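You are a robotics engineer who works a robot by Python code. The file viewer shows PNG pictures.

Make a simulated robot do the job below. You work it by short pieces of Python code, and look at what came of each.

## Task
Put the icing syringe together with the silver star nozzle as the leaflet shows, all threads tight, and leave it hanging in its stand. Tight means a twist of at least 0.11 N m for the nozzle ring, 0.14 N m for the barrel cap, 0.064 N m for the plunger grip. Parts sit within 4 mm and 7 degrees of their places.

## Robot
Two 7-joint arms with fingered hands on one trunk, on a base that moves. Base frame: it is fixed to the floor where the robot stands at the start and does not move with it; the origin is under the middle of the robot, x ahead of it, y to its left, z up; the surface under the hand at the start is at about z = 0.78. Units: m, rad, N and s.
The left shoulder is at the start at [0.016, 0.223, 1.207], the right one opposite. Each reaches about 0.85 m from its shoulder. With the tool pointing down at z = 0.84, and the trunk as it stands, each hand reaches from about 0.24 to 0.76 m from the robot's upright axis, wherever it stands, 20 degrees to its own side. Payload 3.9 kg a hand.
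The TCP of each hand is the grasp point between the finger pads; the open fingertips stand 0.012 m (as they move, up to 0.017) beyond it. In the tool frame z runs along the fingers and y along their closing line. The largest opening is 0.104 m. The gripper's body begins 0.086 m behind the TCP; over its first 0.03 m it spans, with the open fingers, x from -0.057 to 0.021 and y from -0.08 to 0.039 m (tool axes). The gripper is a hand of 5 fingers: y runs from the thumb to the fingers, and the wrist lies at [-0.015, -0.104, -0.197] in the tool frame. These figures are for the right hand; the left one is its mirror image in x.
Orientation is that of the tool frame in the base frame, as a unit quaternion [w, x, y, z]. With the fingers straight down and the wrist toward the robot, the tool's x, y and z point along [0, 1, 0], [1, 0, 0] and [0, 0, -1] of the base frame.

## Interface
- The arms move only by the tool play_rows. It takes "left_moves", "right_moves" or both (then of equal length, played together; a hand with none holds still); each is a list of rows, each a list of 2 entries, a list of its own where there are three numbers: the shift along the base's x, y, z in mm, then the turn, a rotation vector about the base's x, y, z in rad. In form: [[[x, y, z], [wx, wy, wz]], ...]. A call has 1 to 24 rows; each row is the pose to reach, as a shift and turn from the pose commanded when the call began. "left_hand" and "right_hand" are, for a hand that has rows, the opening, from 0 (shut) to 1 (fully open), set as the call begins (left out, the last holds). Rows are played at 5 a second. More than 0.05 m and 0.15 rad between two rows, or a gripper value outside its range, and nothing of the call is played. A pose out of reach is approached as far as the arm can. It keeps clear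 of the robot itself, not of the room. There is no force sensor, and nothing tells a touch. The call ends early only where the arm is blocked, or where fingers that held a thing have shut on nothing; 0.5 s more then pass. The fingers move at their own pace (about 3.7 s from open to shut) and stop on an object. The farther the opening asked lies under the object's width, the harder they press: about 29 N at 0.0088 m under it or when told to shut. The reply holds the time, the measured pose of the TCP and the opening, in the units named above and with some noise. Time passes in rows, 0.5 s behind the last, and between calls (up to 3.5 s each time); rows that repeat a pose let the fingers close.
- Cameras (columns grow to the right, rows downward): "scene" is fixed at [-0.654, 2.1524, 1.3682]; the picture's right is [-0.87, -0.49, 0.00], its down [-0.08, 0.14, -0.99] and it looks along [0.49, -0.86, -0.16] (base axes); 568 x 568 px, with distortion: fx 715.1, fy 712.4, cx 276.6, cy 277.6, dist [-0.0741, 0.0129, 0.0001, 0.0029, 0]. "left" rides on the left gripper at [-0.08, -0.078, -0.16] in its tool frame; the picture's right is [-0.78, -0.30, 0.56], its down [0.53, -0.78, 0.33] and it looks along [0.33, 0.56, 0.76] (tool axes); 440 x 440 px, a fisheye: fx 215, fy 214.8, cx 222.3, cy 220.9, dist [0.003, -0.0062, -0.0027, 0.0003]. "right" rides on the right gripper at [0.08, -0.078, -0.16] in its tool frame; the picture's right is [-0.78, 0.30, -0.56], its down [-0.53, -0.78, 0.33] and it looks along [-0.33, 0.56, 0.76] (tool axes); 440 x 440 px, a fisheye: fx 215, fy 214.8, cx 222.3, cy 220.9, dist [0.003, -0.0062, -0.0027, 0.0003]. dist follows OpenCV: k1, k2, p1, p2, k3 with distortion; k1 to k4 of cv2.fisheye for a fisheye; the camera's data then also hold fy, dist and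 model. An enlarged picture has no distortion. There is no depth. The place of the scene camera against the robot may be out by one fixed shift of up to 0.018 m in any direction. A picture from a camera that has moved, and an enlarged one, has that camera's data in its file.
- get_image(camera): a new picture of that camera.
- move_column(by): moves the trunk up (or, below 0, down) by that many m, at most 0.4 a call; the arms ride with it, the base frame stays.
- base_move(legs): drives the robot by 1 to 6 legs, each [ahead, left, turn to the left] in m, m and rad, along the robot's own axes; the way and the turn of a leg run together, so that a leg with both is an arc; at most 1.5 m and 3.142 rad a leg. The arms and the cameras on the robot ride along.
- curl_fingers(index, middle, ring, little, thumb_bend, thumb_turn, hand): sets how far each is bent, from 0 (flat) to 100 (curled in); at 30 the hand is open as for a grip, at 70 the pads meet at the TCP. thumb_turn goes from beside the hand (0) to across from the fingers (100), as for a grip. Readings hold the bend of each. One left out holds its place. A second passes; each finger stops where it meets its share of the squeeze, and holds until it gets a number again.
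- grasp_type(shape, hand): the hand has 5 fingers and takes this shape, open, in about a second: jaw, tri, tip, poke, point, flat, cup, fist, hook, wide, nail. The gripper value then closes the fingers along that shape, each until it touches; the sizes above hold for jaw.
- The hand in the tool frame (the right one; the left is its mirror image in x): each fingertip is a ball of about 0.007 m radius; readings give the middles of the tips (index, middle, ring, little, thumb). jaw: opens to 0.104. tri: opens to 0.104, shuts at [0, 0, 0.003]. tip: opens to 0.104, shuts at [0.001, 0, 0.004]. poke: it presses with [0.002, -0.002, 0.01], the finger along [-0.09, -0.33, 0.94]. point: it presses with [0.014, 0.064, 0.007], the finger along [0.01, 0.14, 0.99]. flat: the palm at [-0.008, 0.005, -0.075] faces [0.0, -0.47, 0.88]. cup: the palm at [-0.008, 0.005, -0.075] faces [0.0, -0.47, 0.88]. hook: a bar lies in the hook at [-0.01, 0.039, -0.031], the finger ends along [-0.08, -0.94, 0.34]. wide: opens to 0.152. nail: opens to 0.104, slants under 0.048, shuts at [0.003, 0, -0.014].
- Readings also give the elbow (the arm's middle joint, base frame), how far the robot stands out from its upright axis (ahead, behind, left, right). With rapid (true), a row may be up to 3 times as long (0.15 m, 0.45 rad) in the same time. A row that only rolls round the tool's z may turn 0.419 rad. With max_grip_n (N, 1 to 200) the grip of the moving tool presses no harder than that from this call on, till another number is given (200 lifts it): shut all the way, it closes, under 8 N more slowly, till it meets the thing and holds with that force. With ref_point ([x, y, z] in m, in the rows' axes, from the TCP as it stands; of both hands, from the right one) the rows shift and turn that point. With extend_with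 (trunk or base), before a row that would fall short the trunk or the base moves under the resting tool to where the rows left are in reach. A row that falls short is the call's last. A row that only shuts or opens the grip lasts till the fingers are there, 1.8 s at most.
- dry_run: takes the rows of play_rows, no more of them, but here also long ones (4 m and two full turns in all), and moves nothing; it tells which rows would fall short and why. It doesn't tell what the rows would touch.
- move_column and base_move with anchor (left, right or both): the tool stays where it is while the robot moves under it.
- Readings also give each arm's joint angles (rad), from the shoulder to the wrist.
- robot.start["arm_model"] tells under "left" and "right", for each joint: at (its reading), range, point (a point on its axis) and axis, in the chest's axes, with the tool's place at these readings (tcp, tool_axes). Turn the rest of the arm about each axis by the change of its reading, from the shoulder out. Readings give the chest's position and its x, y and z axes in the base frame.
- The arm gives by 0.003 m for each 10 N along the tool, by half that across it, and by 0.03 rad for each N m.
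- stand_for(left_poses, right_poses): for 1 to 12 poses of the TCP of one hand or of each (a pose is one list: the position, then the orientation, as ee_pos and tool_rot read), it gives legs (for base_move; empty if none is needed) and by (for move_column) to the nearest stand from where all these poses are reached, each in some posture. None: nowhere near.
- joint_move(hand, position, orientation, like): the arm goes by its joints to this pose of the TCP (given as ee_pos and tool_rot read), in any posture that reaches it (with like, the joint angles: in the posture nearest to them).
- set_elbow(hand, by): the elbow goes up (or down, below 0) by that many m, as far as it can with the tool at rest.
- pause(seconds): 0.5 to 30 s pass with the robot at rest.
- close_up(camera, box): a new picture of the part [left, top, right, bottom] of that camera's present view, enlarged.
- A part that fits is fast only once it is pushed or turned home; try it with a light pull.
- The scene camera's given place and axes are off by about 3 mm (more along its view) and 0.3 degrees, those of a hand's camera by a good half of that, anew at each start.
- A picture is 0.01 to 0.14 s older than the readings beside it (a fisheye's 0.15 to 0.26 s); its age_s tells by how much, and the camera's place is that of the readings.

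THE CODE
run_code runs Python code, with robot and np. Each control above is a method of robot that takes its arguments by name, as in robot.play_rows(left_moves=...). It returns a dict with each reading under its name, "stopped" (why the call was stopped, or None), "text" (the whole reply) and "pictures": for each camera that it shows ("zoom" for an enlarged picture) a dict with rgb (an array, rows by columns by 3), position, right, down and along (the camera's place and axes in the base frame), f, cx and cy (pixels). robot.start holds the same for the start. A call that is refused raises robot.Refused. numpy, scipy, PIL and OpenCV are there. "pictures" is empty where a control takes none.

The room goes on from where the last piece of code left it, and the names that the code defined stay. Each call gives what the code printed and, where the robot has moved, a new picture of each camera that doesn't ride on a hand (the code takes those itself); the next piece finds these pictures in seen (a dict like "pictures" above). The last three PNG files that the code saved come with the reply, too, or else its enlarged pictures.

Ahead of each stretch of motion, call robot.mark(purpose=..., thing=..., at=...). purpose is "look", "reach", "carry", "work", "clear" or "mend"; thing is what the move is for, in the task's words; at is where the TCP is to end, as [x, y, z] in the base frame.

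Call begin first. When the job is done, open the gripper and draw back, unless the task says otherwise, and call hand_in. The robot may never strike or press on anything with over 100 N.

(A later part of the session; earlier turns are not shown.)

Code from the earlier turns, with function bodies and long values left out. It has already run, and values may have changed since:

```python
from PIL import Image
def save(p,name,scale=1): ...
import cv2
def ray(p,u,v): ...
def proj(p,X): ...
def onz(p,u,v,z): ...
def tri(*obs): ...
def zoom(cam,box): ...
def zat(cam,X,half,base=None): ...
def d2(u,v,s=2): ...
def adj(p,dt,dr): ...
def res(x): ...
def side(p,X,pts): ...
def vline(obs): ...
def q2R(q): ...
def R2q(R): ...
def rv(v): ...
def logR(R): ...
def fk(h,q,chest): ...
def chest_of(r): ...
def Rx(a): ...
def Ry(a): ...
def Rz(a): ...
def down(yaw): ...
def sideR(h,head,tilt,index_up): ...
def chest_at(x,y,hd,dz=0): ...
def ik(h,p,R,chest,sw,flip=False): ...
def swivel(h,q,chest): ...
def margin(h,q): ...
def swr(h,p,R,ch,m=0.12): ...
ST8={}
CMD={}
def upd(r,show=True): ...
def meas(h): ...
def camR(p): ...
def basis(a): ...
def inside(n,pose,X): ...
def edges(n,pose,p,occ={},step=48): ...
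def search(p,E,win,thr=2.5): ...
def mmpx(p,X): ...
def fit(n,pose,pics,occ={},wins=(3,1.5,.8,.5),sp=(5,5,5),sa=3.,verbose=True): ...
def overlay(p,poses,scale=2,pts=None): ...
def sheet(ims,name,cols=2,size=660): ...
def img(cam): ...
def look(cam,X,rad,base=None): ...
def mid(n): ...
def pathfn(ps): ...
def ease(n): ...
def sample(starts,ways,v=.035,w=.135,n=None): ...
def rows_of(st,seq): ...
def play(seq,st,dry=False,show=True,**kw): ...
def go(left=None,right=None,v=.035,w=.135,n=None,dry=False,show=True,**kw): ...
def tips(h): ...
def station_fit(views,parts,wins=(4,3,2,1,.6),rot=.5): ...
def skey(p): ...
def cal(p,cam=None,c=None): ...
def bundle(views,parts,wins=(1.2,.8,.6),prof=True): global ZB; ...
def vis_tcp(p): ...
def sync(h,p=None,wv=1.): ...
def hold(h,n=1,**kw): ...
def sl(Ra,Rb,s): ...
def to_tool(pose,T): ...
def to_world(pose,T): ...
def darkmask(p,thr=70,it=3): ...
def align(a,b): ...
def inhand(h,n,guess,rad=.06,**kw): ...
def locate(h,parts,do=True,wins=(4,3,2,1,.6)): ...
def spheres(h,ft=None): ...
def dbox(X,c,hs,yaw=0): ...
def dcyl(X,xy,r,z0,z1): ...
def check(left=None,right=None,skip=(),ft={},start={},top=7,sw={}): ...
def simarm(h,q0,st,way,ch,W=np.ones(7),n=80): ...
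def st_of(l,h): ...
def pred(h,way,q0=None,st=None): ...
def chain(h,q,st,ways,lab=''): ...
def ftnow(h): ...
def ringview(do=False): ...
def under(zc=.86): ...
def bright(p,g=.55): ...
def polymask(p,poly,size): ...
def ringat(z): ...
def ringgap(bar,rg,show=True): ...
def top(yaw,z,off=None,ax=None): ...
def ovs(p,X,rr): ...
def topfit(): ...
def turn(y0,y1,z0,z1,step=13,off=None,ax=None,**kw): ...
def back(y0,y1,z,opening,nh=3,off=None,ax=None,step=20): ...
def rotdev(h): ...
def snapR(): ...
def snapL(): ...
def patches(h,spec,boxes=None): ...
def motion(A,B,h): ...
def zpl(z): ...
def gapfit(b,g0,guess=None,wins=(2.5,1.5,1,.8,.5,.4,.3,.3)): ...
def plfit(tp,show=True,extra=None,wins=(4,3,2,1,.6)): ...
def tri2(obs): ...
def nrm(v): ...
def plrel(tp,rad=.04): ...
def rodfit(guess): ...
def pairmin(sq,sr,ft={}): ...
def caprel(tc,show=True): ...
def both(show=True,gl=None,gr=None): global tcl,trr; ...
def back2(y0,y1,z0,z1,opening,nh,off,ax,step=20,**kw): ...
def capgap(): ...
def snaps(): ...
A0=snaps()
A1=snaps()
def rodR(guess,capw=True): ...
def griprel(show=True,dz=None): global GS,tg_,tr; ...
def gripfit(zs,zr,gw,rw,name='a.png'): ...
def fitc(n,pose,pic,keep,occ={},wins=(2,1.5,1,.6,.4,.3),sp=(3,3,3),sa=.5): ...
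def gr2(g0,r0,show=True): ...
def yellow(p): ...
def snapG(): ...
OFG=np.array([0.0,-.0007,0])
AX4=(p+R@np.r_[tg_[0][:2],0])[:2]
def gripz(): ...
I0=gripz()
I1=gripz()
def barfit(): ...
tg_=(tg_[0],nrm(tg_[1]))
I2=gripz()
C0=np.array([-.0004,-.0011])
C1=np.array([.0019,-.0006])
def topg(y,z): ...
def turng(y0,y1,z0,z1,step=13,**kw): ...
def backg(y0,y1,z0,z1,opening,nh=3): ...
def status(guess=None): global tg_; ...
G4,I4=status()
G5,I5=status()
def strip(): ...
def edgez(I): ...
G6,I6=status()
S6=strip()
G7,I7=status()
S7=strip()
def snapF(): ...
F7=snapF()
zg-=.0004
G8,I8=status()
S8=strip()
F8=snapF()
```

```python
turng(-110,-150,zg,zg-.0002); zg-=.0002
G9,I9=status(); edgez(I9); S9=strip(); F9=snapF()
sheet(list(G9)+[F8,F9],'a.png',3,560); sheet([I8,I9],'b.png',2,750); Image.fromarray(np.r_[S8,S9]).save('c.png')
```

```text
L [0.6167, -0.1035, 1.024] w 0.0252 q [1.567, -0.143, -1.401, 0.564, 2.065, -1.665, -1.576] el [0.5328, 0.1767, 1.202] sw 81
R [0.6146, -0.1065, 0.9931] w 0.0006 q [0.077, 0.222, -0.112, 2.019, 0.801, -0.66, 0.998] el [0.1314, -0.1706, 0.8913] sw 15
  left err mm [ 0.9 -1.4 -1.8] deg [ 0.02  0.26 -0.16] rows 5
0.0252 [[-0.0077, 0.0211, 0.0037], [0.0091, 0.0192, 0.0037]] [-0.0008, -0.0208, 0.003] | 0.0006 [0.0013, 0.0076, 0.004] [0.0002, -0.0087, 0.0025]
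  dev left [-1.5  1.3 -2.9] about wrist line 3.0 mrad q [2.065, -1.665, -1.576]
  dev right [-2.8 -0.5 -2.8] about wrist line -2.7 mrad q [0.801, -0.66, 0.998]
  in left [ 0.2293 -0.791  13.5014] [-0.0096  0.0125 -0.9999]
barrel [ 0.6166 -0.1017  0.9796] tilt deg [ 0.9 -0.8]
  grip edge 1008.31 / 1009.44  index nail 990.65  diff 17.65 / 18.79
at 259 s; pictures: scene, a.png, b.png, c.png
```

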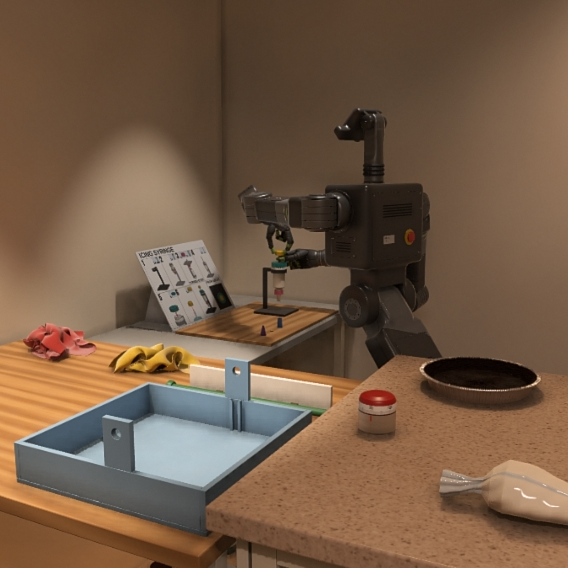

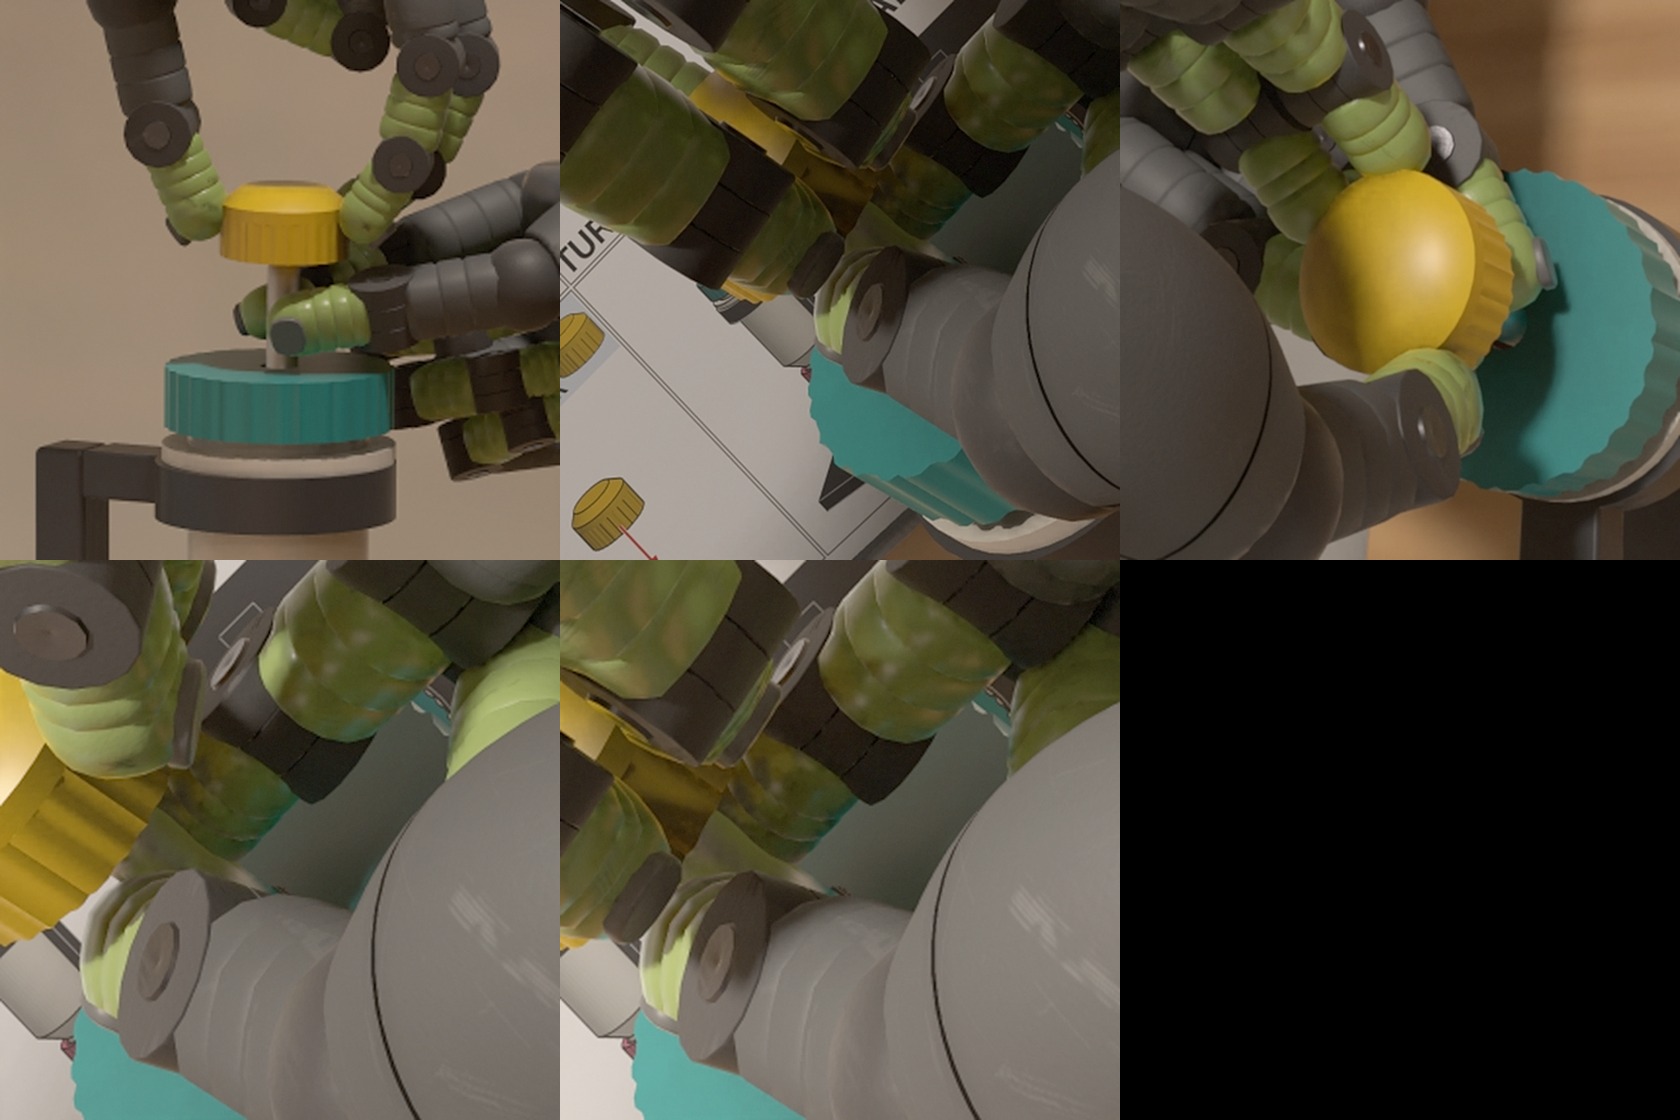

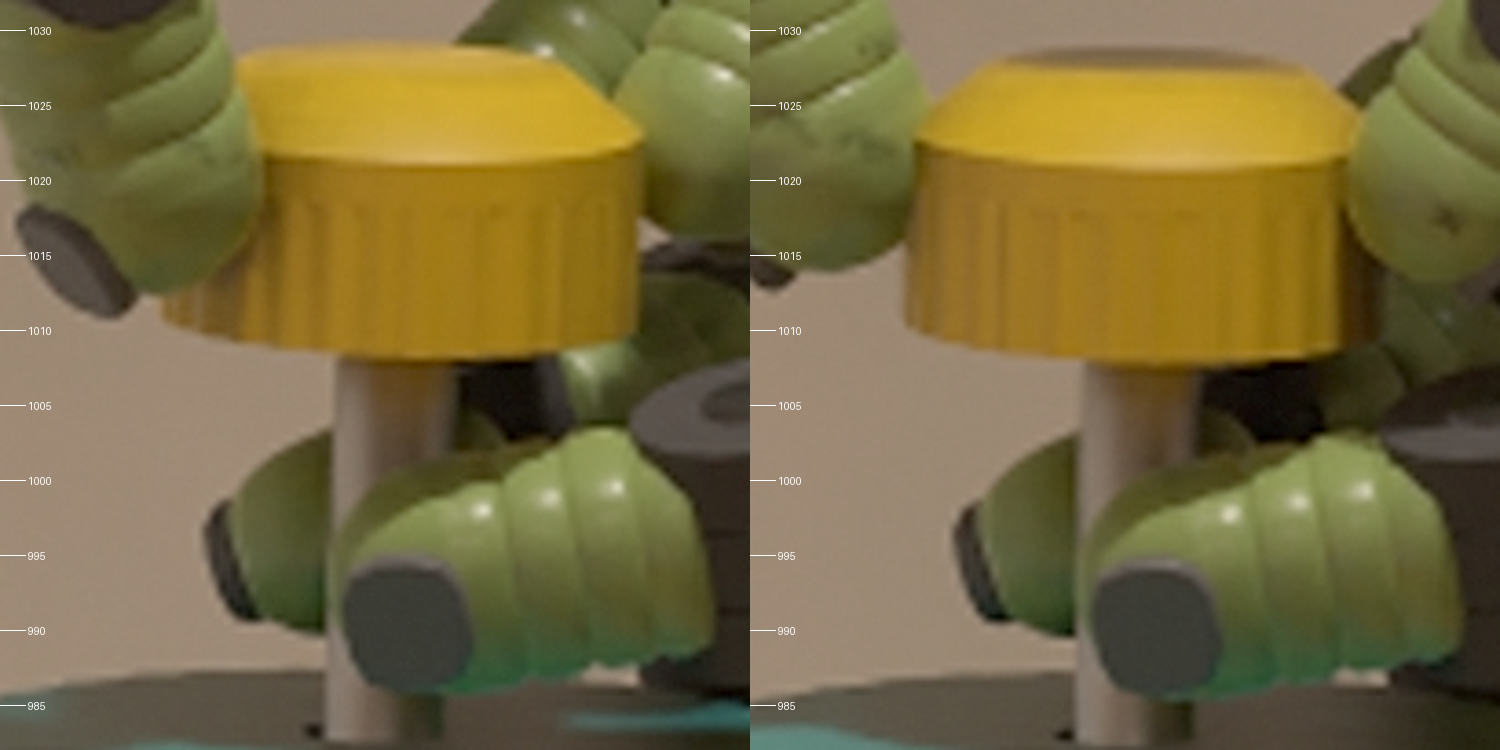

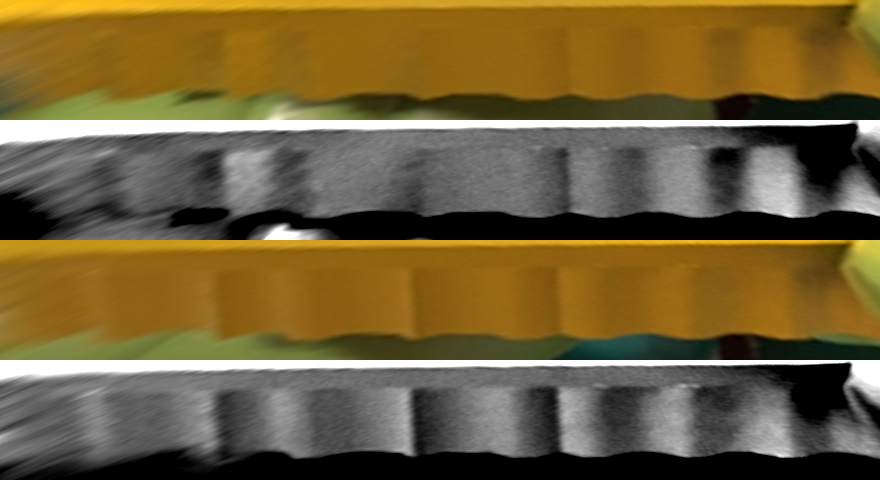

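```python
backg(-150,-20,zg,zg,.36)
Ga,Ia=status(); edgez(Ia); Fa=snapF()
hold('left',1,left_hand=0,max_grip_n=5)
Gb,Ib=status(); edgez(Ib); Sb=strip(); Fb=snapF()
turng(-20,-60,zg,zg-.0004); zg-=.0004
Gc,Ic=status(); edgez(Ic); Sc=strip(); Fc=snapF()
sheet(list(Gc)+[Fa,Fb,Fc],'a.png',3,560); sheet([Ia,Ic],'b.png',2,750); Image.fromarray(np.r_[Sb,Sc]).save('c.png')
```

```text
L [0.6156, -0.103, 1.0231] w 0.0374 q [1.876, 0.052, -1.862, 1.56, 1.194, -1.239, 1.569] el [0.544, 0.2437, 1.2965] sw 113
R [0.6148, -0.107, 0.993] w 0.0006 q [0.077, 0.222, -0.113, 2.016, 0.803, -0.66, 0.997] el [0.1304, -0.1724, 0.8901] sw 15
  left err mm [ 0.2 -0.7 -2.7] deg [ 0.07 -0.09 -0.11] rows 11
0.0374 [[-0.0076, 0.0251, 0.0041], [0.0095, 0.0261, 0.0037]] [0.0002, -0.0271, 0.0032] | 0.0006 [0.0013, 0.0076, 0.004] [0.0002, -0.0087, 0.0025]
  dev left [ 2.1 -2.5 -2.3] about wrist line 3.4 mrad q [1.194, -1.239, 1.569]
  dev right [-2.3 -0.5 -2.8] about wrist line -2.2 mrad q [0.803, -0.66, 0.997]
  in left [ 0.5439 -0.5932 13.3337] [-0.0026 -0.0083 -1.    ]
barrel [ 0.6171 -0.1022  0.9792] tilt deg [ 0.4 -0.4]
  grip edge 1008.59 / 1009.32  index nail 990.59  diff 18.00 / 18.73
left t 264.3 w 0.0285 [59.0, 60.0, 98.0, 99.0, 59.0, 100.0] [[-0.0086, 0.021, 0.0034], [0.0076, 0.02, 0.004], [0.024, -0.0069, -0.06], [0.0355, -0.0082, -0.0659], [0.0002, -0.0214, 0.0034]] [0.6158, -0.1025, 1.0229]
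0.0285 [[-0.0086, 0.021, 0.0034], [0.0076, 0.02, 0.004]] [0.0002, -0.0214, 0.0034] | 0.0006 [0.0013, 0.0076, 0.004] [0.0002, -0.0087, 0.0025]
  dev left [ 4.7 -1.9 -4.1] about wrist line 6.0 mrad q [1.196, -1.241, 1.566]
  dev right [-2.7 -0.8 -3. ] about wrist line -2.6 mrad q [0.803, -0.66, 0.997]
  in left [ 0.1289 -0.0277 13.328 ] [-0.0014 -0.0061 -1.    ]
barrel [ 0.6171 -0.1022  0.9792] tilt deg [ 0.4 -0.4]
  grip edge 1008.86 / 1009.75  index nail 990.93  diff 17.93 / 18.83
L [0.616, -0.1031, 1.0233] w 0.0282 q [1.812, 0.218, -1.812, 1.562, 1.37, -0.86, 0.733] el [0.5584, 0.2949, 1.2722] sw 107
R [0.6148, -0.1068, 0.9931] w 0.0006 q [0.077, 0.222, -0.112, 2.018, 0.803, -0.66, 0.997] el [0.1324, -0.1722, 0.8872] sw 15
  left err mm [ 0.4 -0.5 -2.1] deg [ 0.25 -0.05  0.02] rows 5
0.0282 [[-0.0086, 0.021, 0.0034], [0.0082, 0.0203, 0.0028]] [-0.0007, -0.021, 0.0034] | 0.0006 [0.0013, 0.0076, 0.004] [0.0011, -0.0081, 0.0028]
  dev left [6.1 1.2 2.6] about wrist line -1.7 mrad q [1.37, -0.86, 0.733]
  dev right [-3.  -0.9 -3.2] about wrist line -2.9 mrad q [0.803, -0.66, 0.997]
  in left [ 0.448  -0.2023 13.3212] [-0.0177 -0.0041 -0.9998]
barrel [ 0.6172 -0.1021  0.9795] tilt deg [ 1. -0.]
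  grip edge 1009.29 / 1010.31  index nail 990.85  diff 18.44 / 19.46
at 266 s; pictures: scene, a.png, b.png, c.png
```

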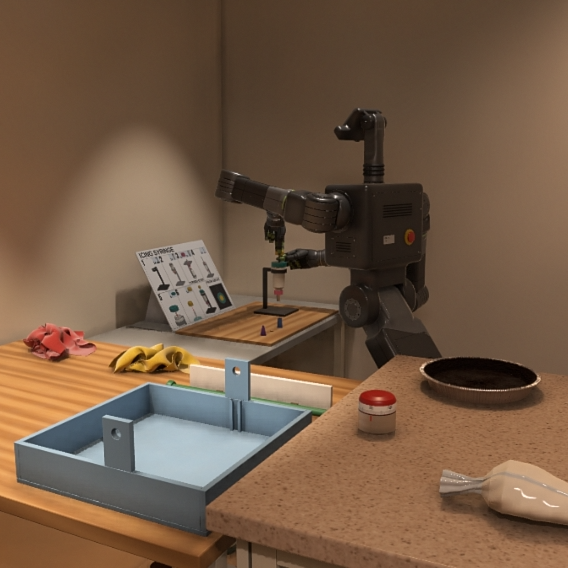

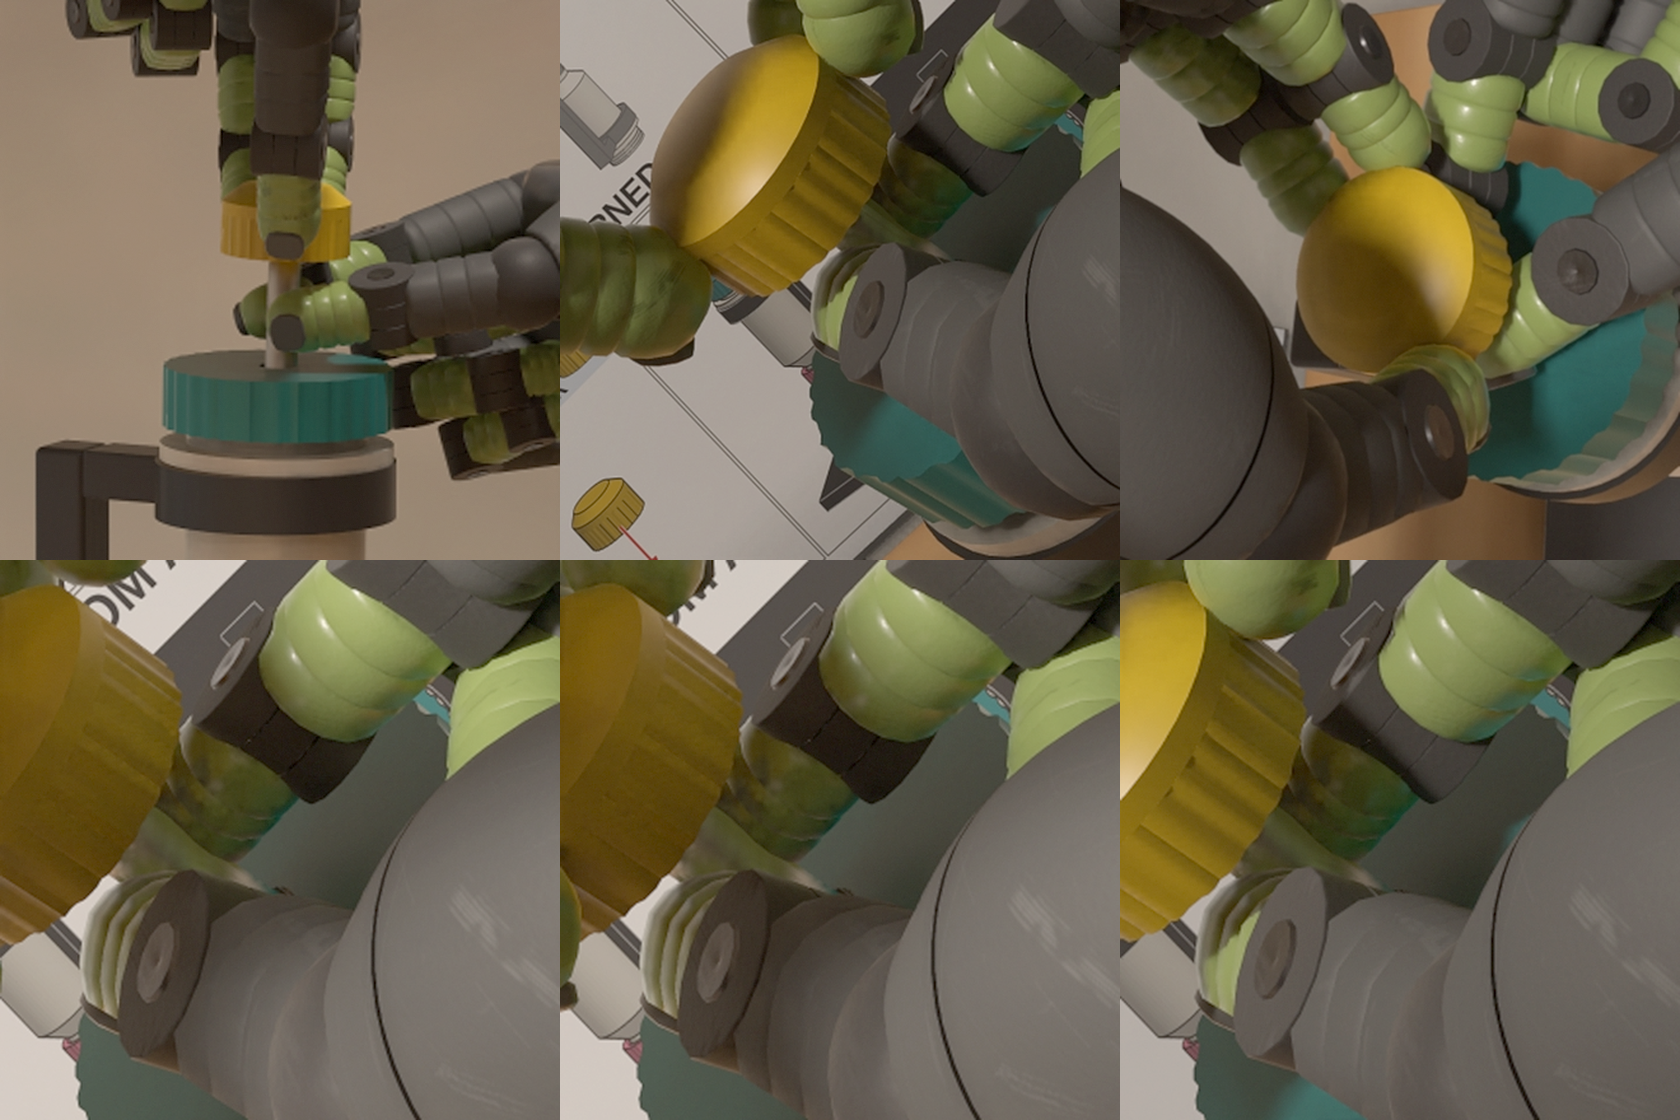

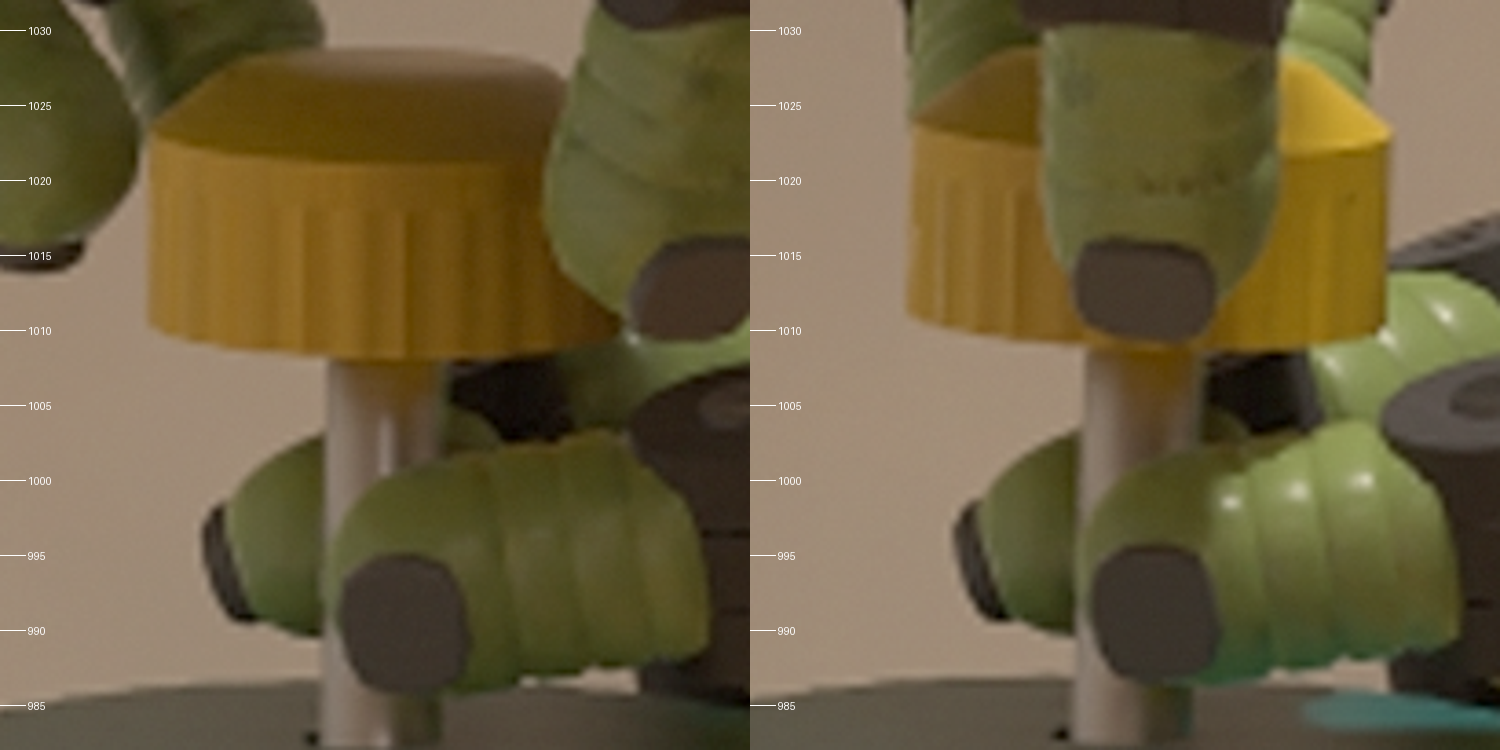

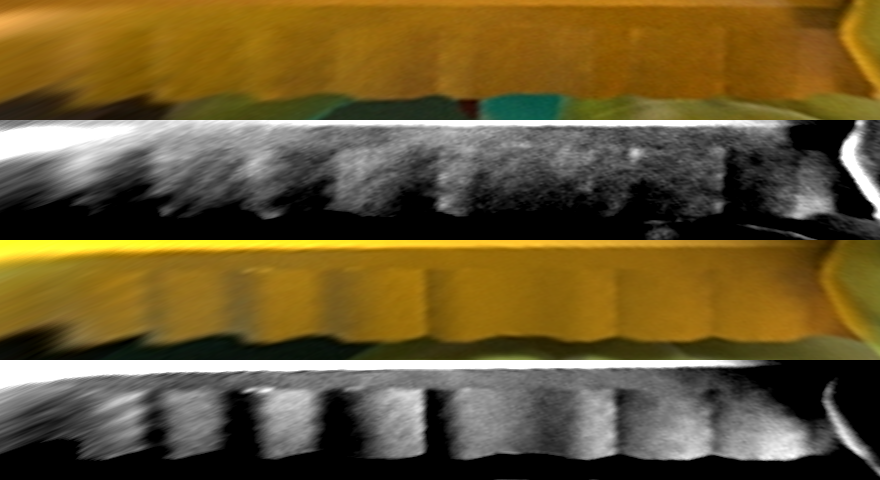

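```python
def crop(p,box,size=700,gam=1.):
    a=np.asarray(p['rgb']).astype(float); W=a.shape[0]; b=[int(x*W) for x in box]; c=a[b[1]:b[3],b[0]:b[2]]; c=255*(c/np.percentile(c,99.5)).clip(0,1)**gam
    return Image.fromarray(c.astype(np.uint8)).resize((size,size),Image.BICUBIC)
print(A0[1]['rgb'].shape,Gb[2]['rgb'].shape)
sheet([crop(A0[1],(.55,.3,.97,.72)),crop(A1[1],(.55,.3,.97,.72)),crop(A0[0],(0,.2,.5,.7)),crop(A1[0],(0,.2,.5,.7))],'a.png',2,700)
def edgemix(p,q,size=900,box=(0,0,1,1)):
    out=[]
    for x in(p,q):
        a=np.log(np.asarray(crop(x,box,size)).astype(np.float32)+12); a=cv2.GaussianBlur(a,(0,0),2); g=np.sqrt(sum(cv2.Sobel(a[...,c],cv2.CV_32F,1,0)**2+cv2.Sobel(a[...,c],cv2.CV_32F,0,1)**2 for c in range(3))); out.append(np.clip(g/np.percentile(g,96),0,1)*255)
    return Image.fromarray(np.stack([out[0],out[1],out[1]],2).astype(np.uint8))
sheet([edgemix(A0[0],A1[0],box=(0,.1,.85,.95)),edgemix(Gb[2],Gc[2])],'b.png',2,900)
```

```text
(440, 440, 3) (440, 440, 3)
at 266 s; pictures: a.png, b.png
```

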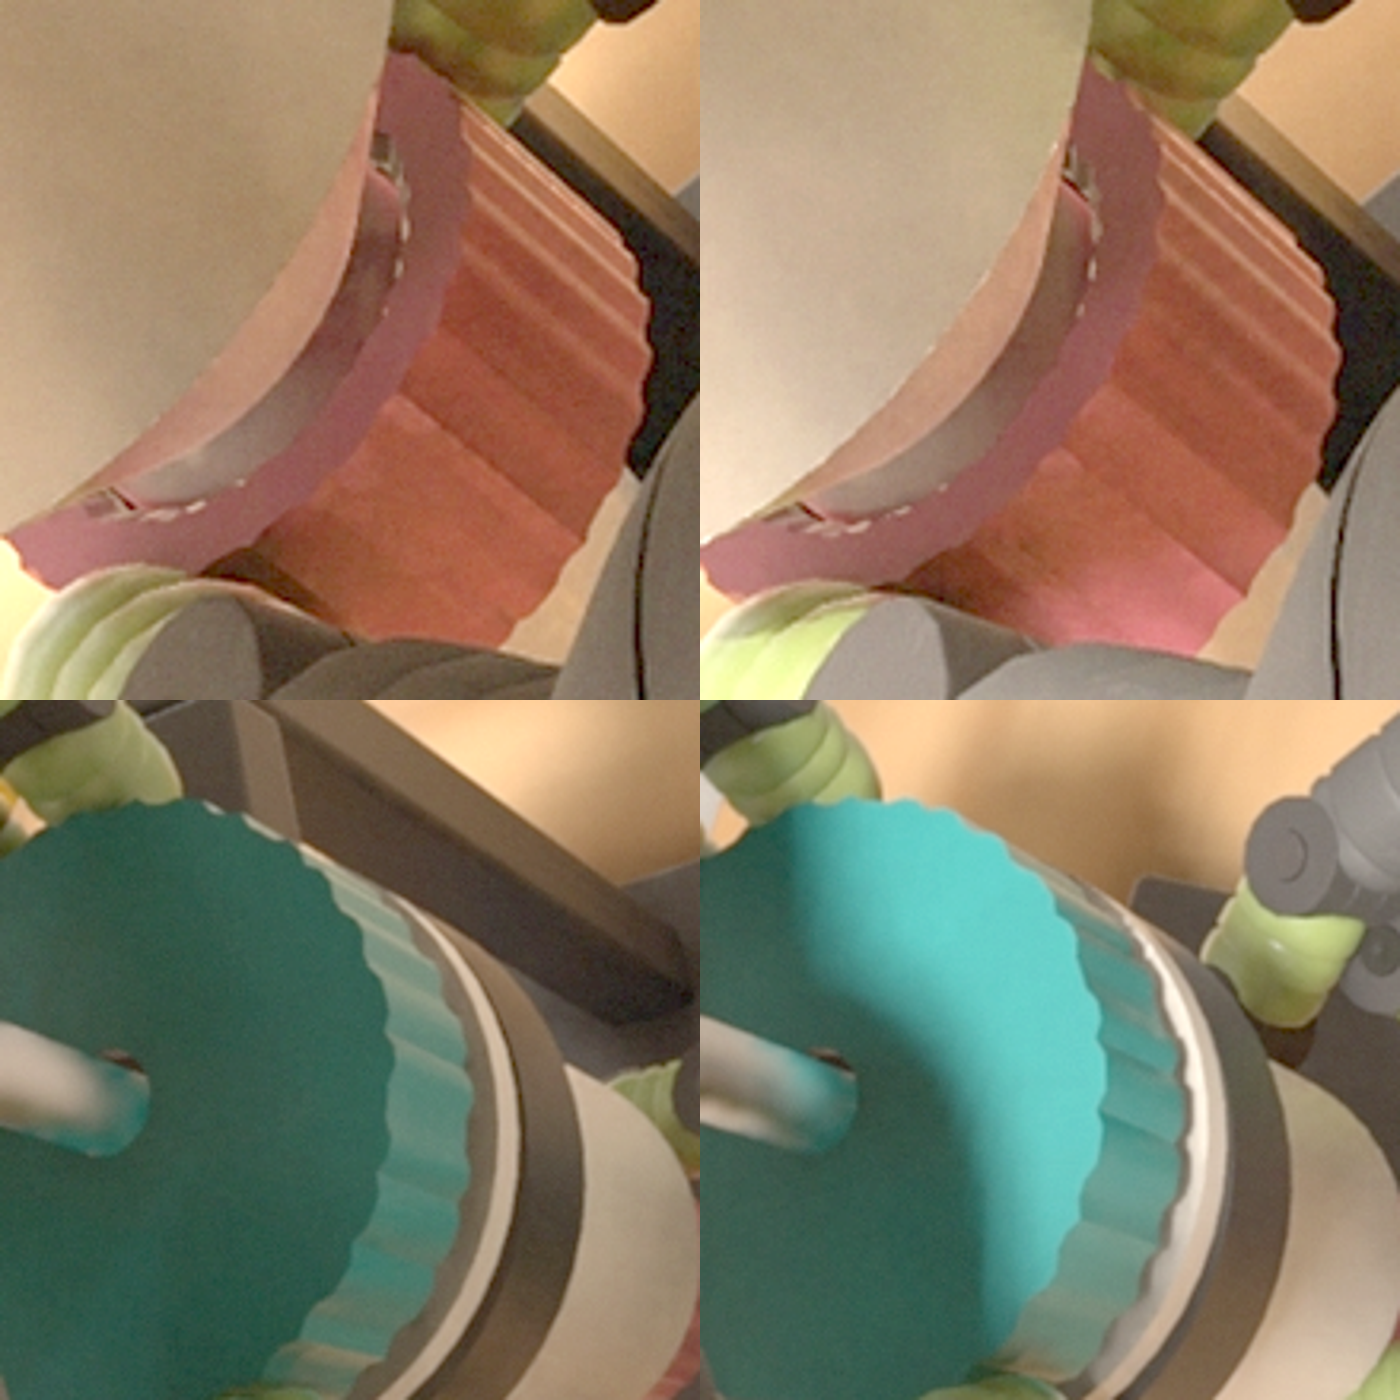

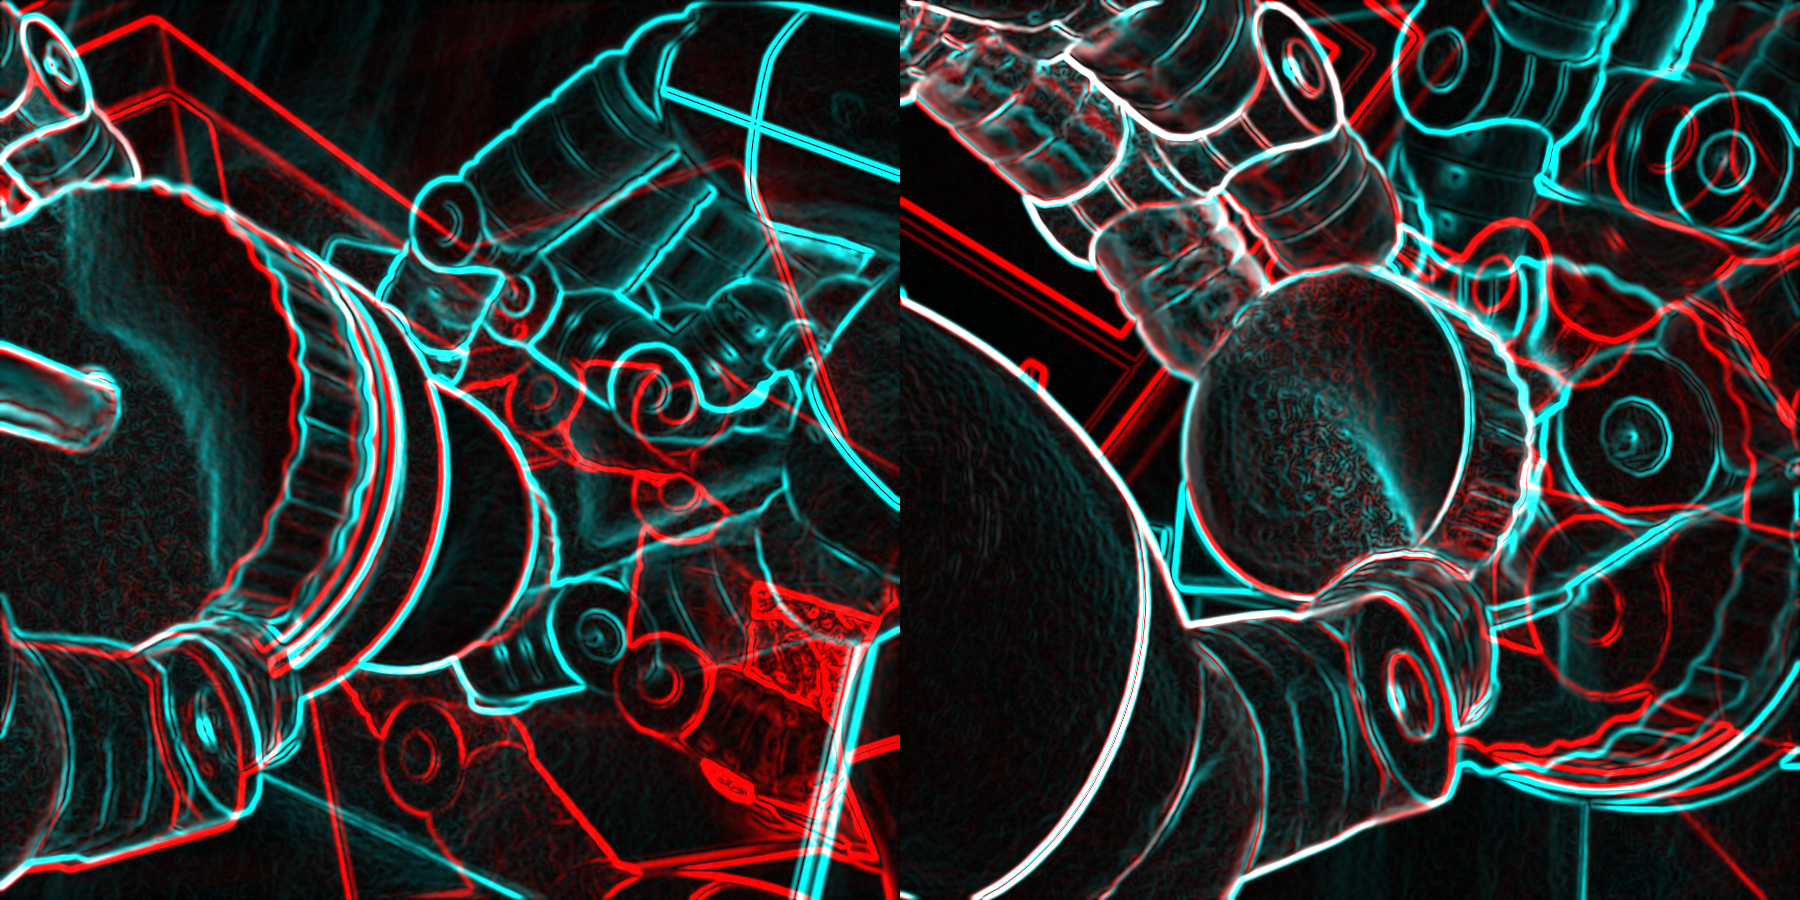

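```python
hold('right',2,max_grip_n=200)
Gd,Id=status(); edgez(Id); Sd=strip(); Fd=snapF()
sheet([edgemix(Fc,Fd),edgemix(Gc[2],Gd[2])],'b.png',2,900); sheet([Ic,Id],'a.png',2,750)
```

```text
right t 267.0 w 0.0006 [68.0, 100.0, 100.0, 100.0, 70.0, 100.0] [[0.0013, 0.0076, 0.004], [-0.0079, -0.0021, -0.0591], [-0.0252, -0.0041, -0.0654], [-0.0365, -0.0054, -0.0697], [0.0, -0.0073, 0.0035]] [0.6151, -0.1062, 0.9933]
0.0284 [[-0.0086, 0.021, 0.0034], [0.0082, 0.0203, 0.0028]] [-0.0007, -0.021, 0.0034] | 0.0006 [0.0013, 0.0076, 0.004] [0.0, -0.0073, 0.0035]
  dev left [6.3 0.8 3.8] about wrist line -2.6 mrad q [1.368, -0.862, 0.737]
  dev right [-2.3  0.9 -3. ] about wrist line -1.6 mrad q [0.798, -0.663, 1.0]
  in left [ 0.3272 -0.0744 13.2463] [-0.0204 -0.0106 -0.9997]
barrel [ 0.6179 -0.1019  0.9798] tilt deg [1.5 0.4]
  grip edge 1009.32 / 1010.39  index nail 991.07  diff 18.24 / 19.32
at 267 s; pictures: scene, b.png, a.png
```

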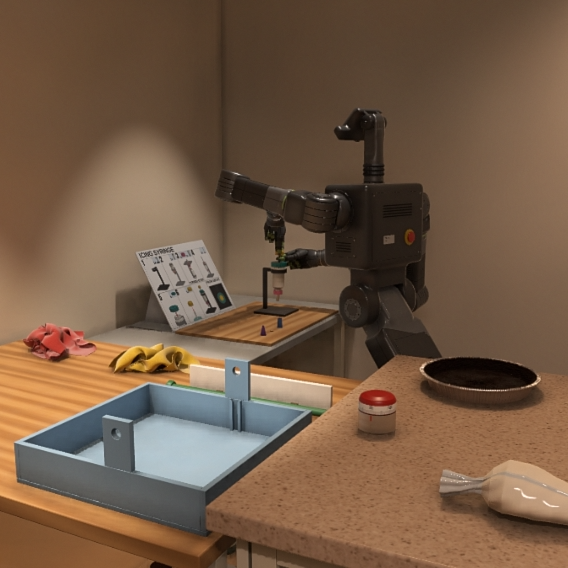

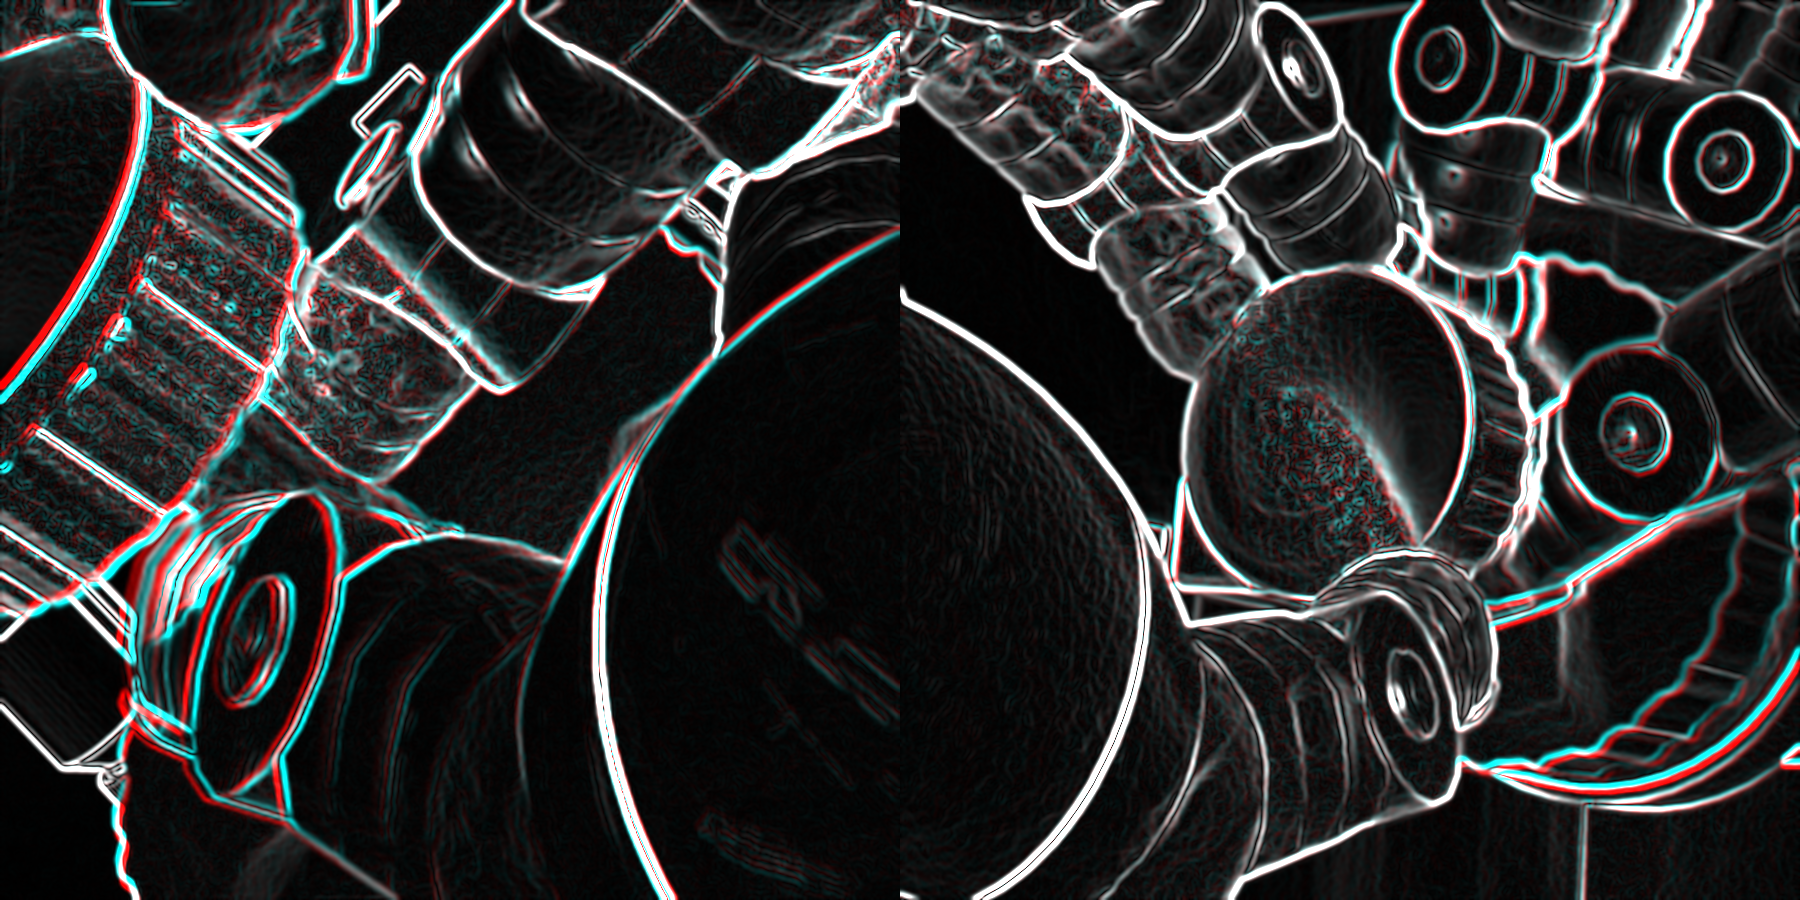

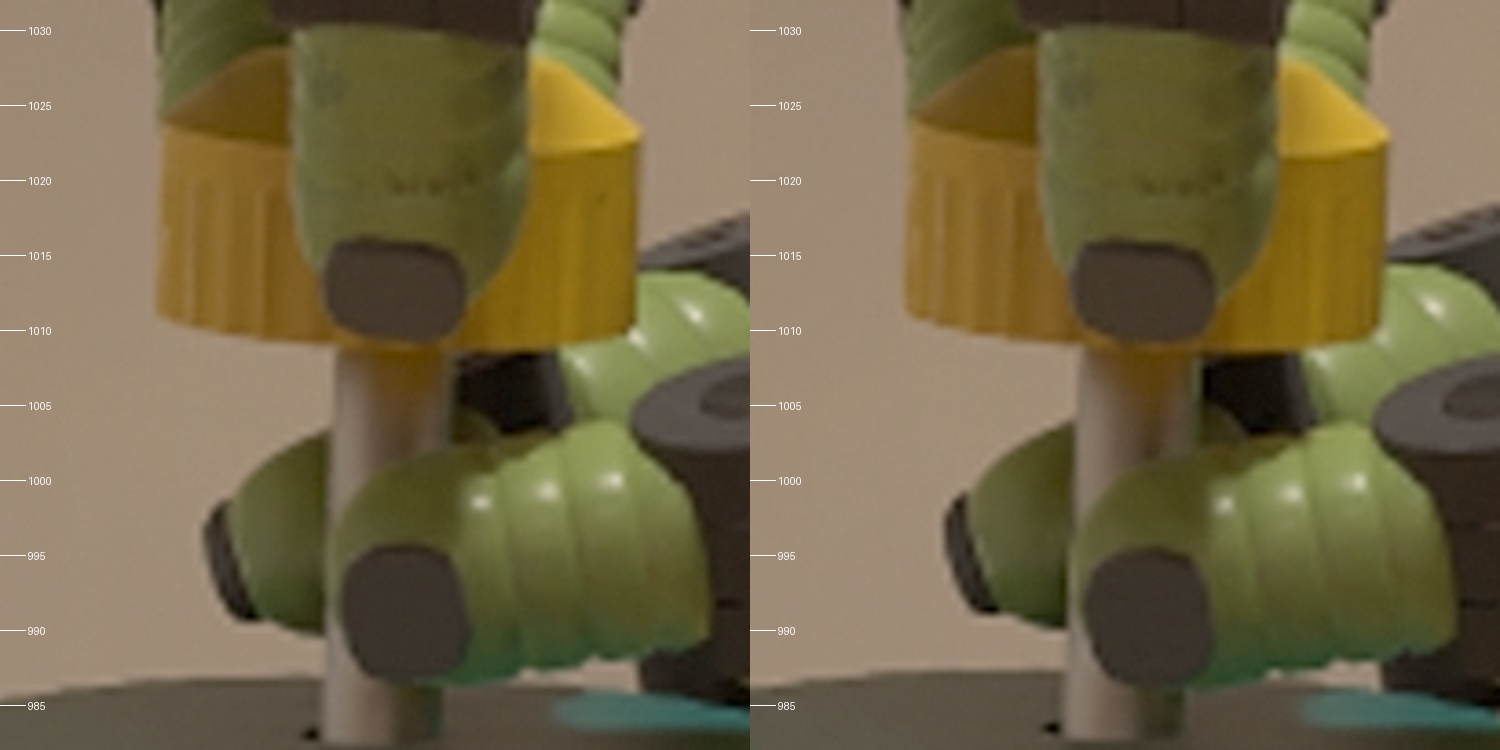

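```python
EX=np.zeros(2)
def topg(y,z,ex=None): s=(25-y)/175; return top(y,z,OFG,AX4+C0*(1-s)+C1*s+(EX if ex is None else ex))
def turng(y0,y1,z0,z1,step=13,ex1=None,**kw):
    global EX
    n=int(np.ceil(abs(y1-y0)/step))+1; e0=EX.copy(); e1=e0 if ex1 is None else np.array(ex1); EX=e1
    return play({'left':[topg(y0+(y1-y0)*t,z0+(z1-z0)*t,e0+(e1-e0)*min(1,2.5*t)) for t in ease(n)]},{'left':CMD['left']},**kw)
turng(-60,-105,zg,zg-.0003,ex1=[.0010,.0002]); zg-=.0003
Ge,Ie=status(); edgez(Ie); Se=strip(); Fe=snapF()
sheet([edgemix(Fd,Fe),edgemix(Gb[2],Ge[2])],'b.png',2,900); sheet([I8,Ie],'a.png',2,750); Image.fromarray(np.r_[Sb,Sd,Se]).save('c.png')
```

```text
L [0.6168, -0.103, 1.0229] w 0.0255 q [1.604, 0.195, -1.546, 1.237, 1.916, -1.042, -0.585] el [0.568, 0.2846, 1.2119] sw 90
R [0.6155, -0.1061, 0.9931] w 0.0006 q [0.079, 0.22, -0.113, 2.016, 0.799, -0.66, 0.998] el [0.1314, -0.1715, 0.8893] sw 15
  left err mm [ 0.2 -0.7 -2.2] deg [0.03 0.23 0.18] rows 5
0.0255 [[-0.0091, 0.0201, 0.0039], [0.0092, 0.0184, 0.0039]] [-0.0008, -0.0208, 0.0029] | 0.0006 [0.0013, 0.0076, 0.004] [0.0, -0.0073, 0.0035]
  dev left [3.1 3.4 5.4] about wrist line -6.8 mrad q [1.916, -1.042, -0.585]
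  dev right [-2.1  0.6 -2.6] about wrist line -1.5 mrad q [0.799, -0.66, 0.998]
  in left [ 0.7172 -0.8173 13.4461] [-0.0192  0.0087 -0.9998]
barrel [ 0.6184 -0.1019  0.9796] tilt deg [0.5 0.1]
  grip edge 1008.76 / 1009.78  index nail 991.00  diff 17.76 / 18.78
at 269 s; pictures: scene, b.png, a.png, c.png
```

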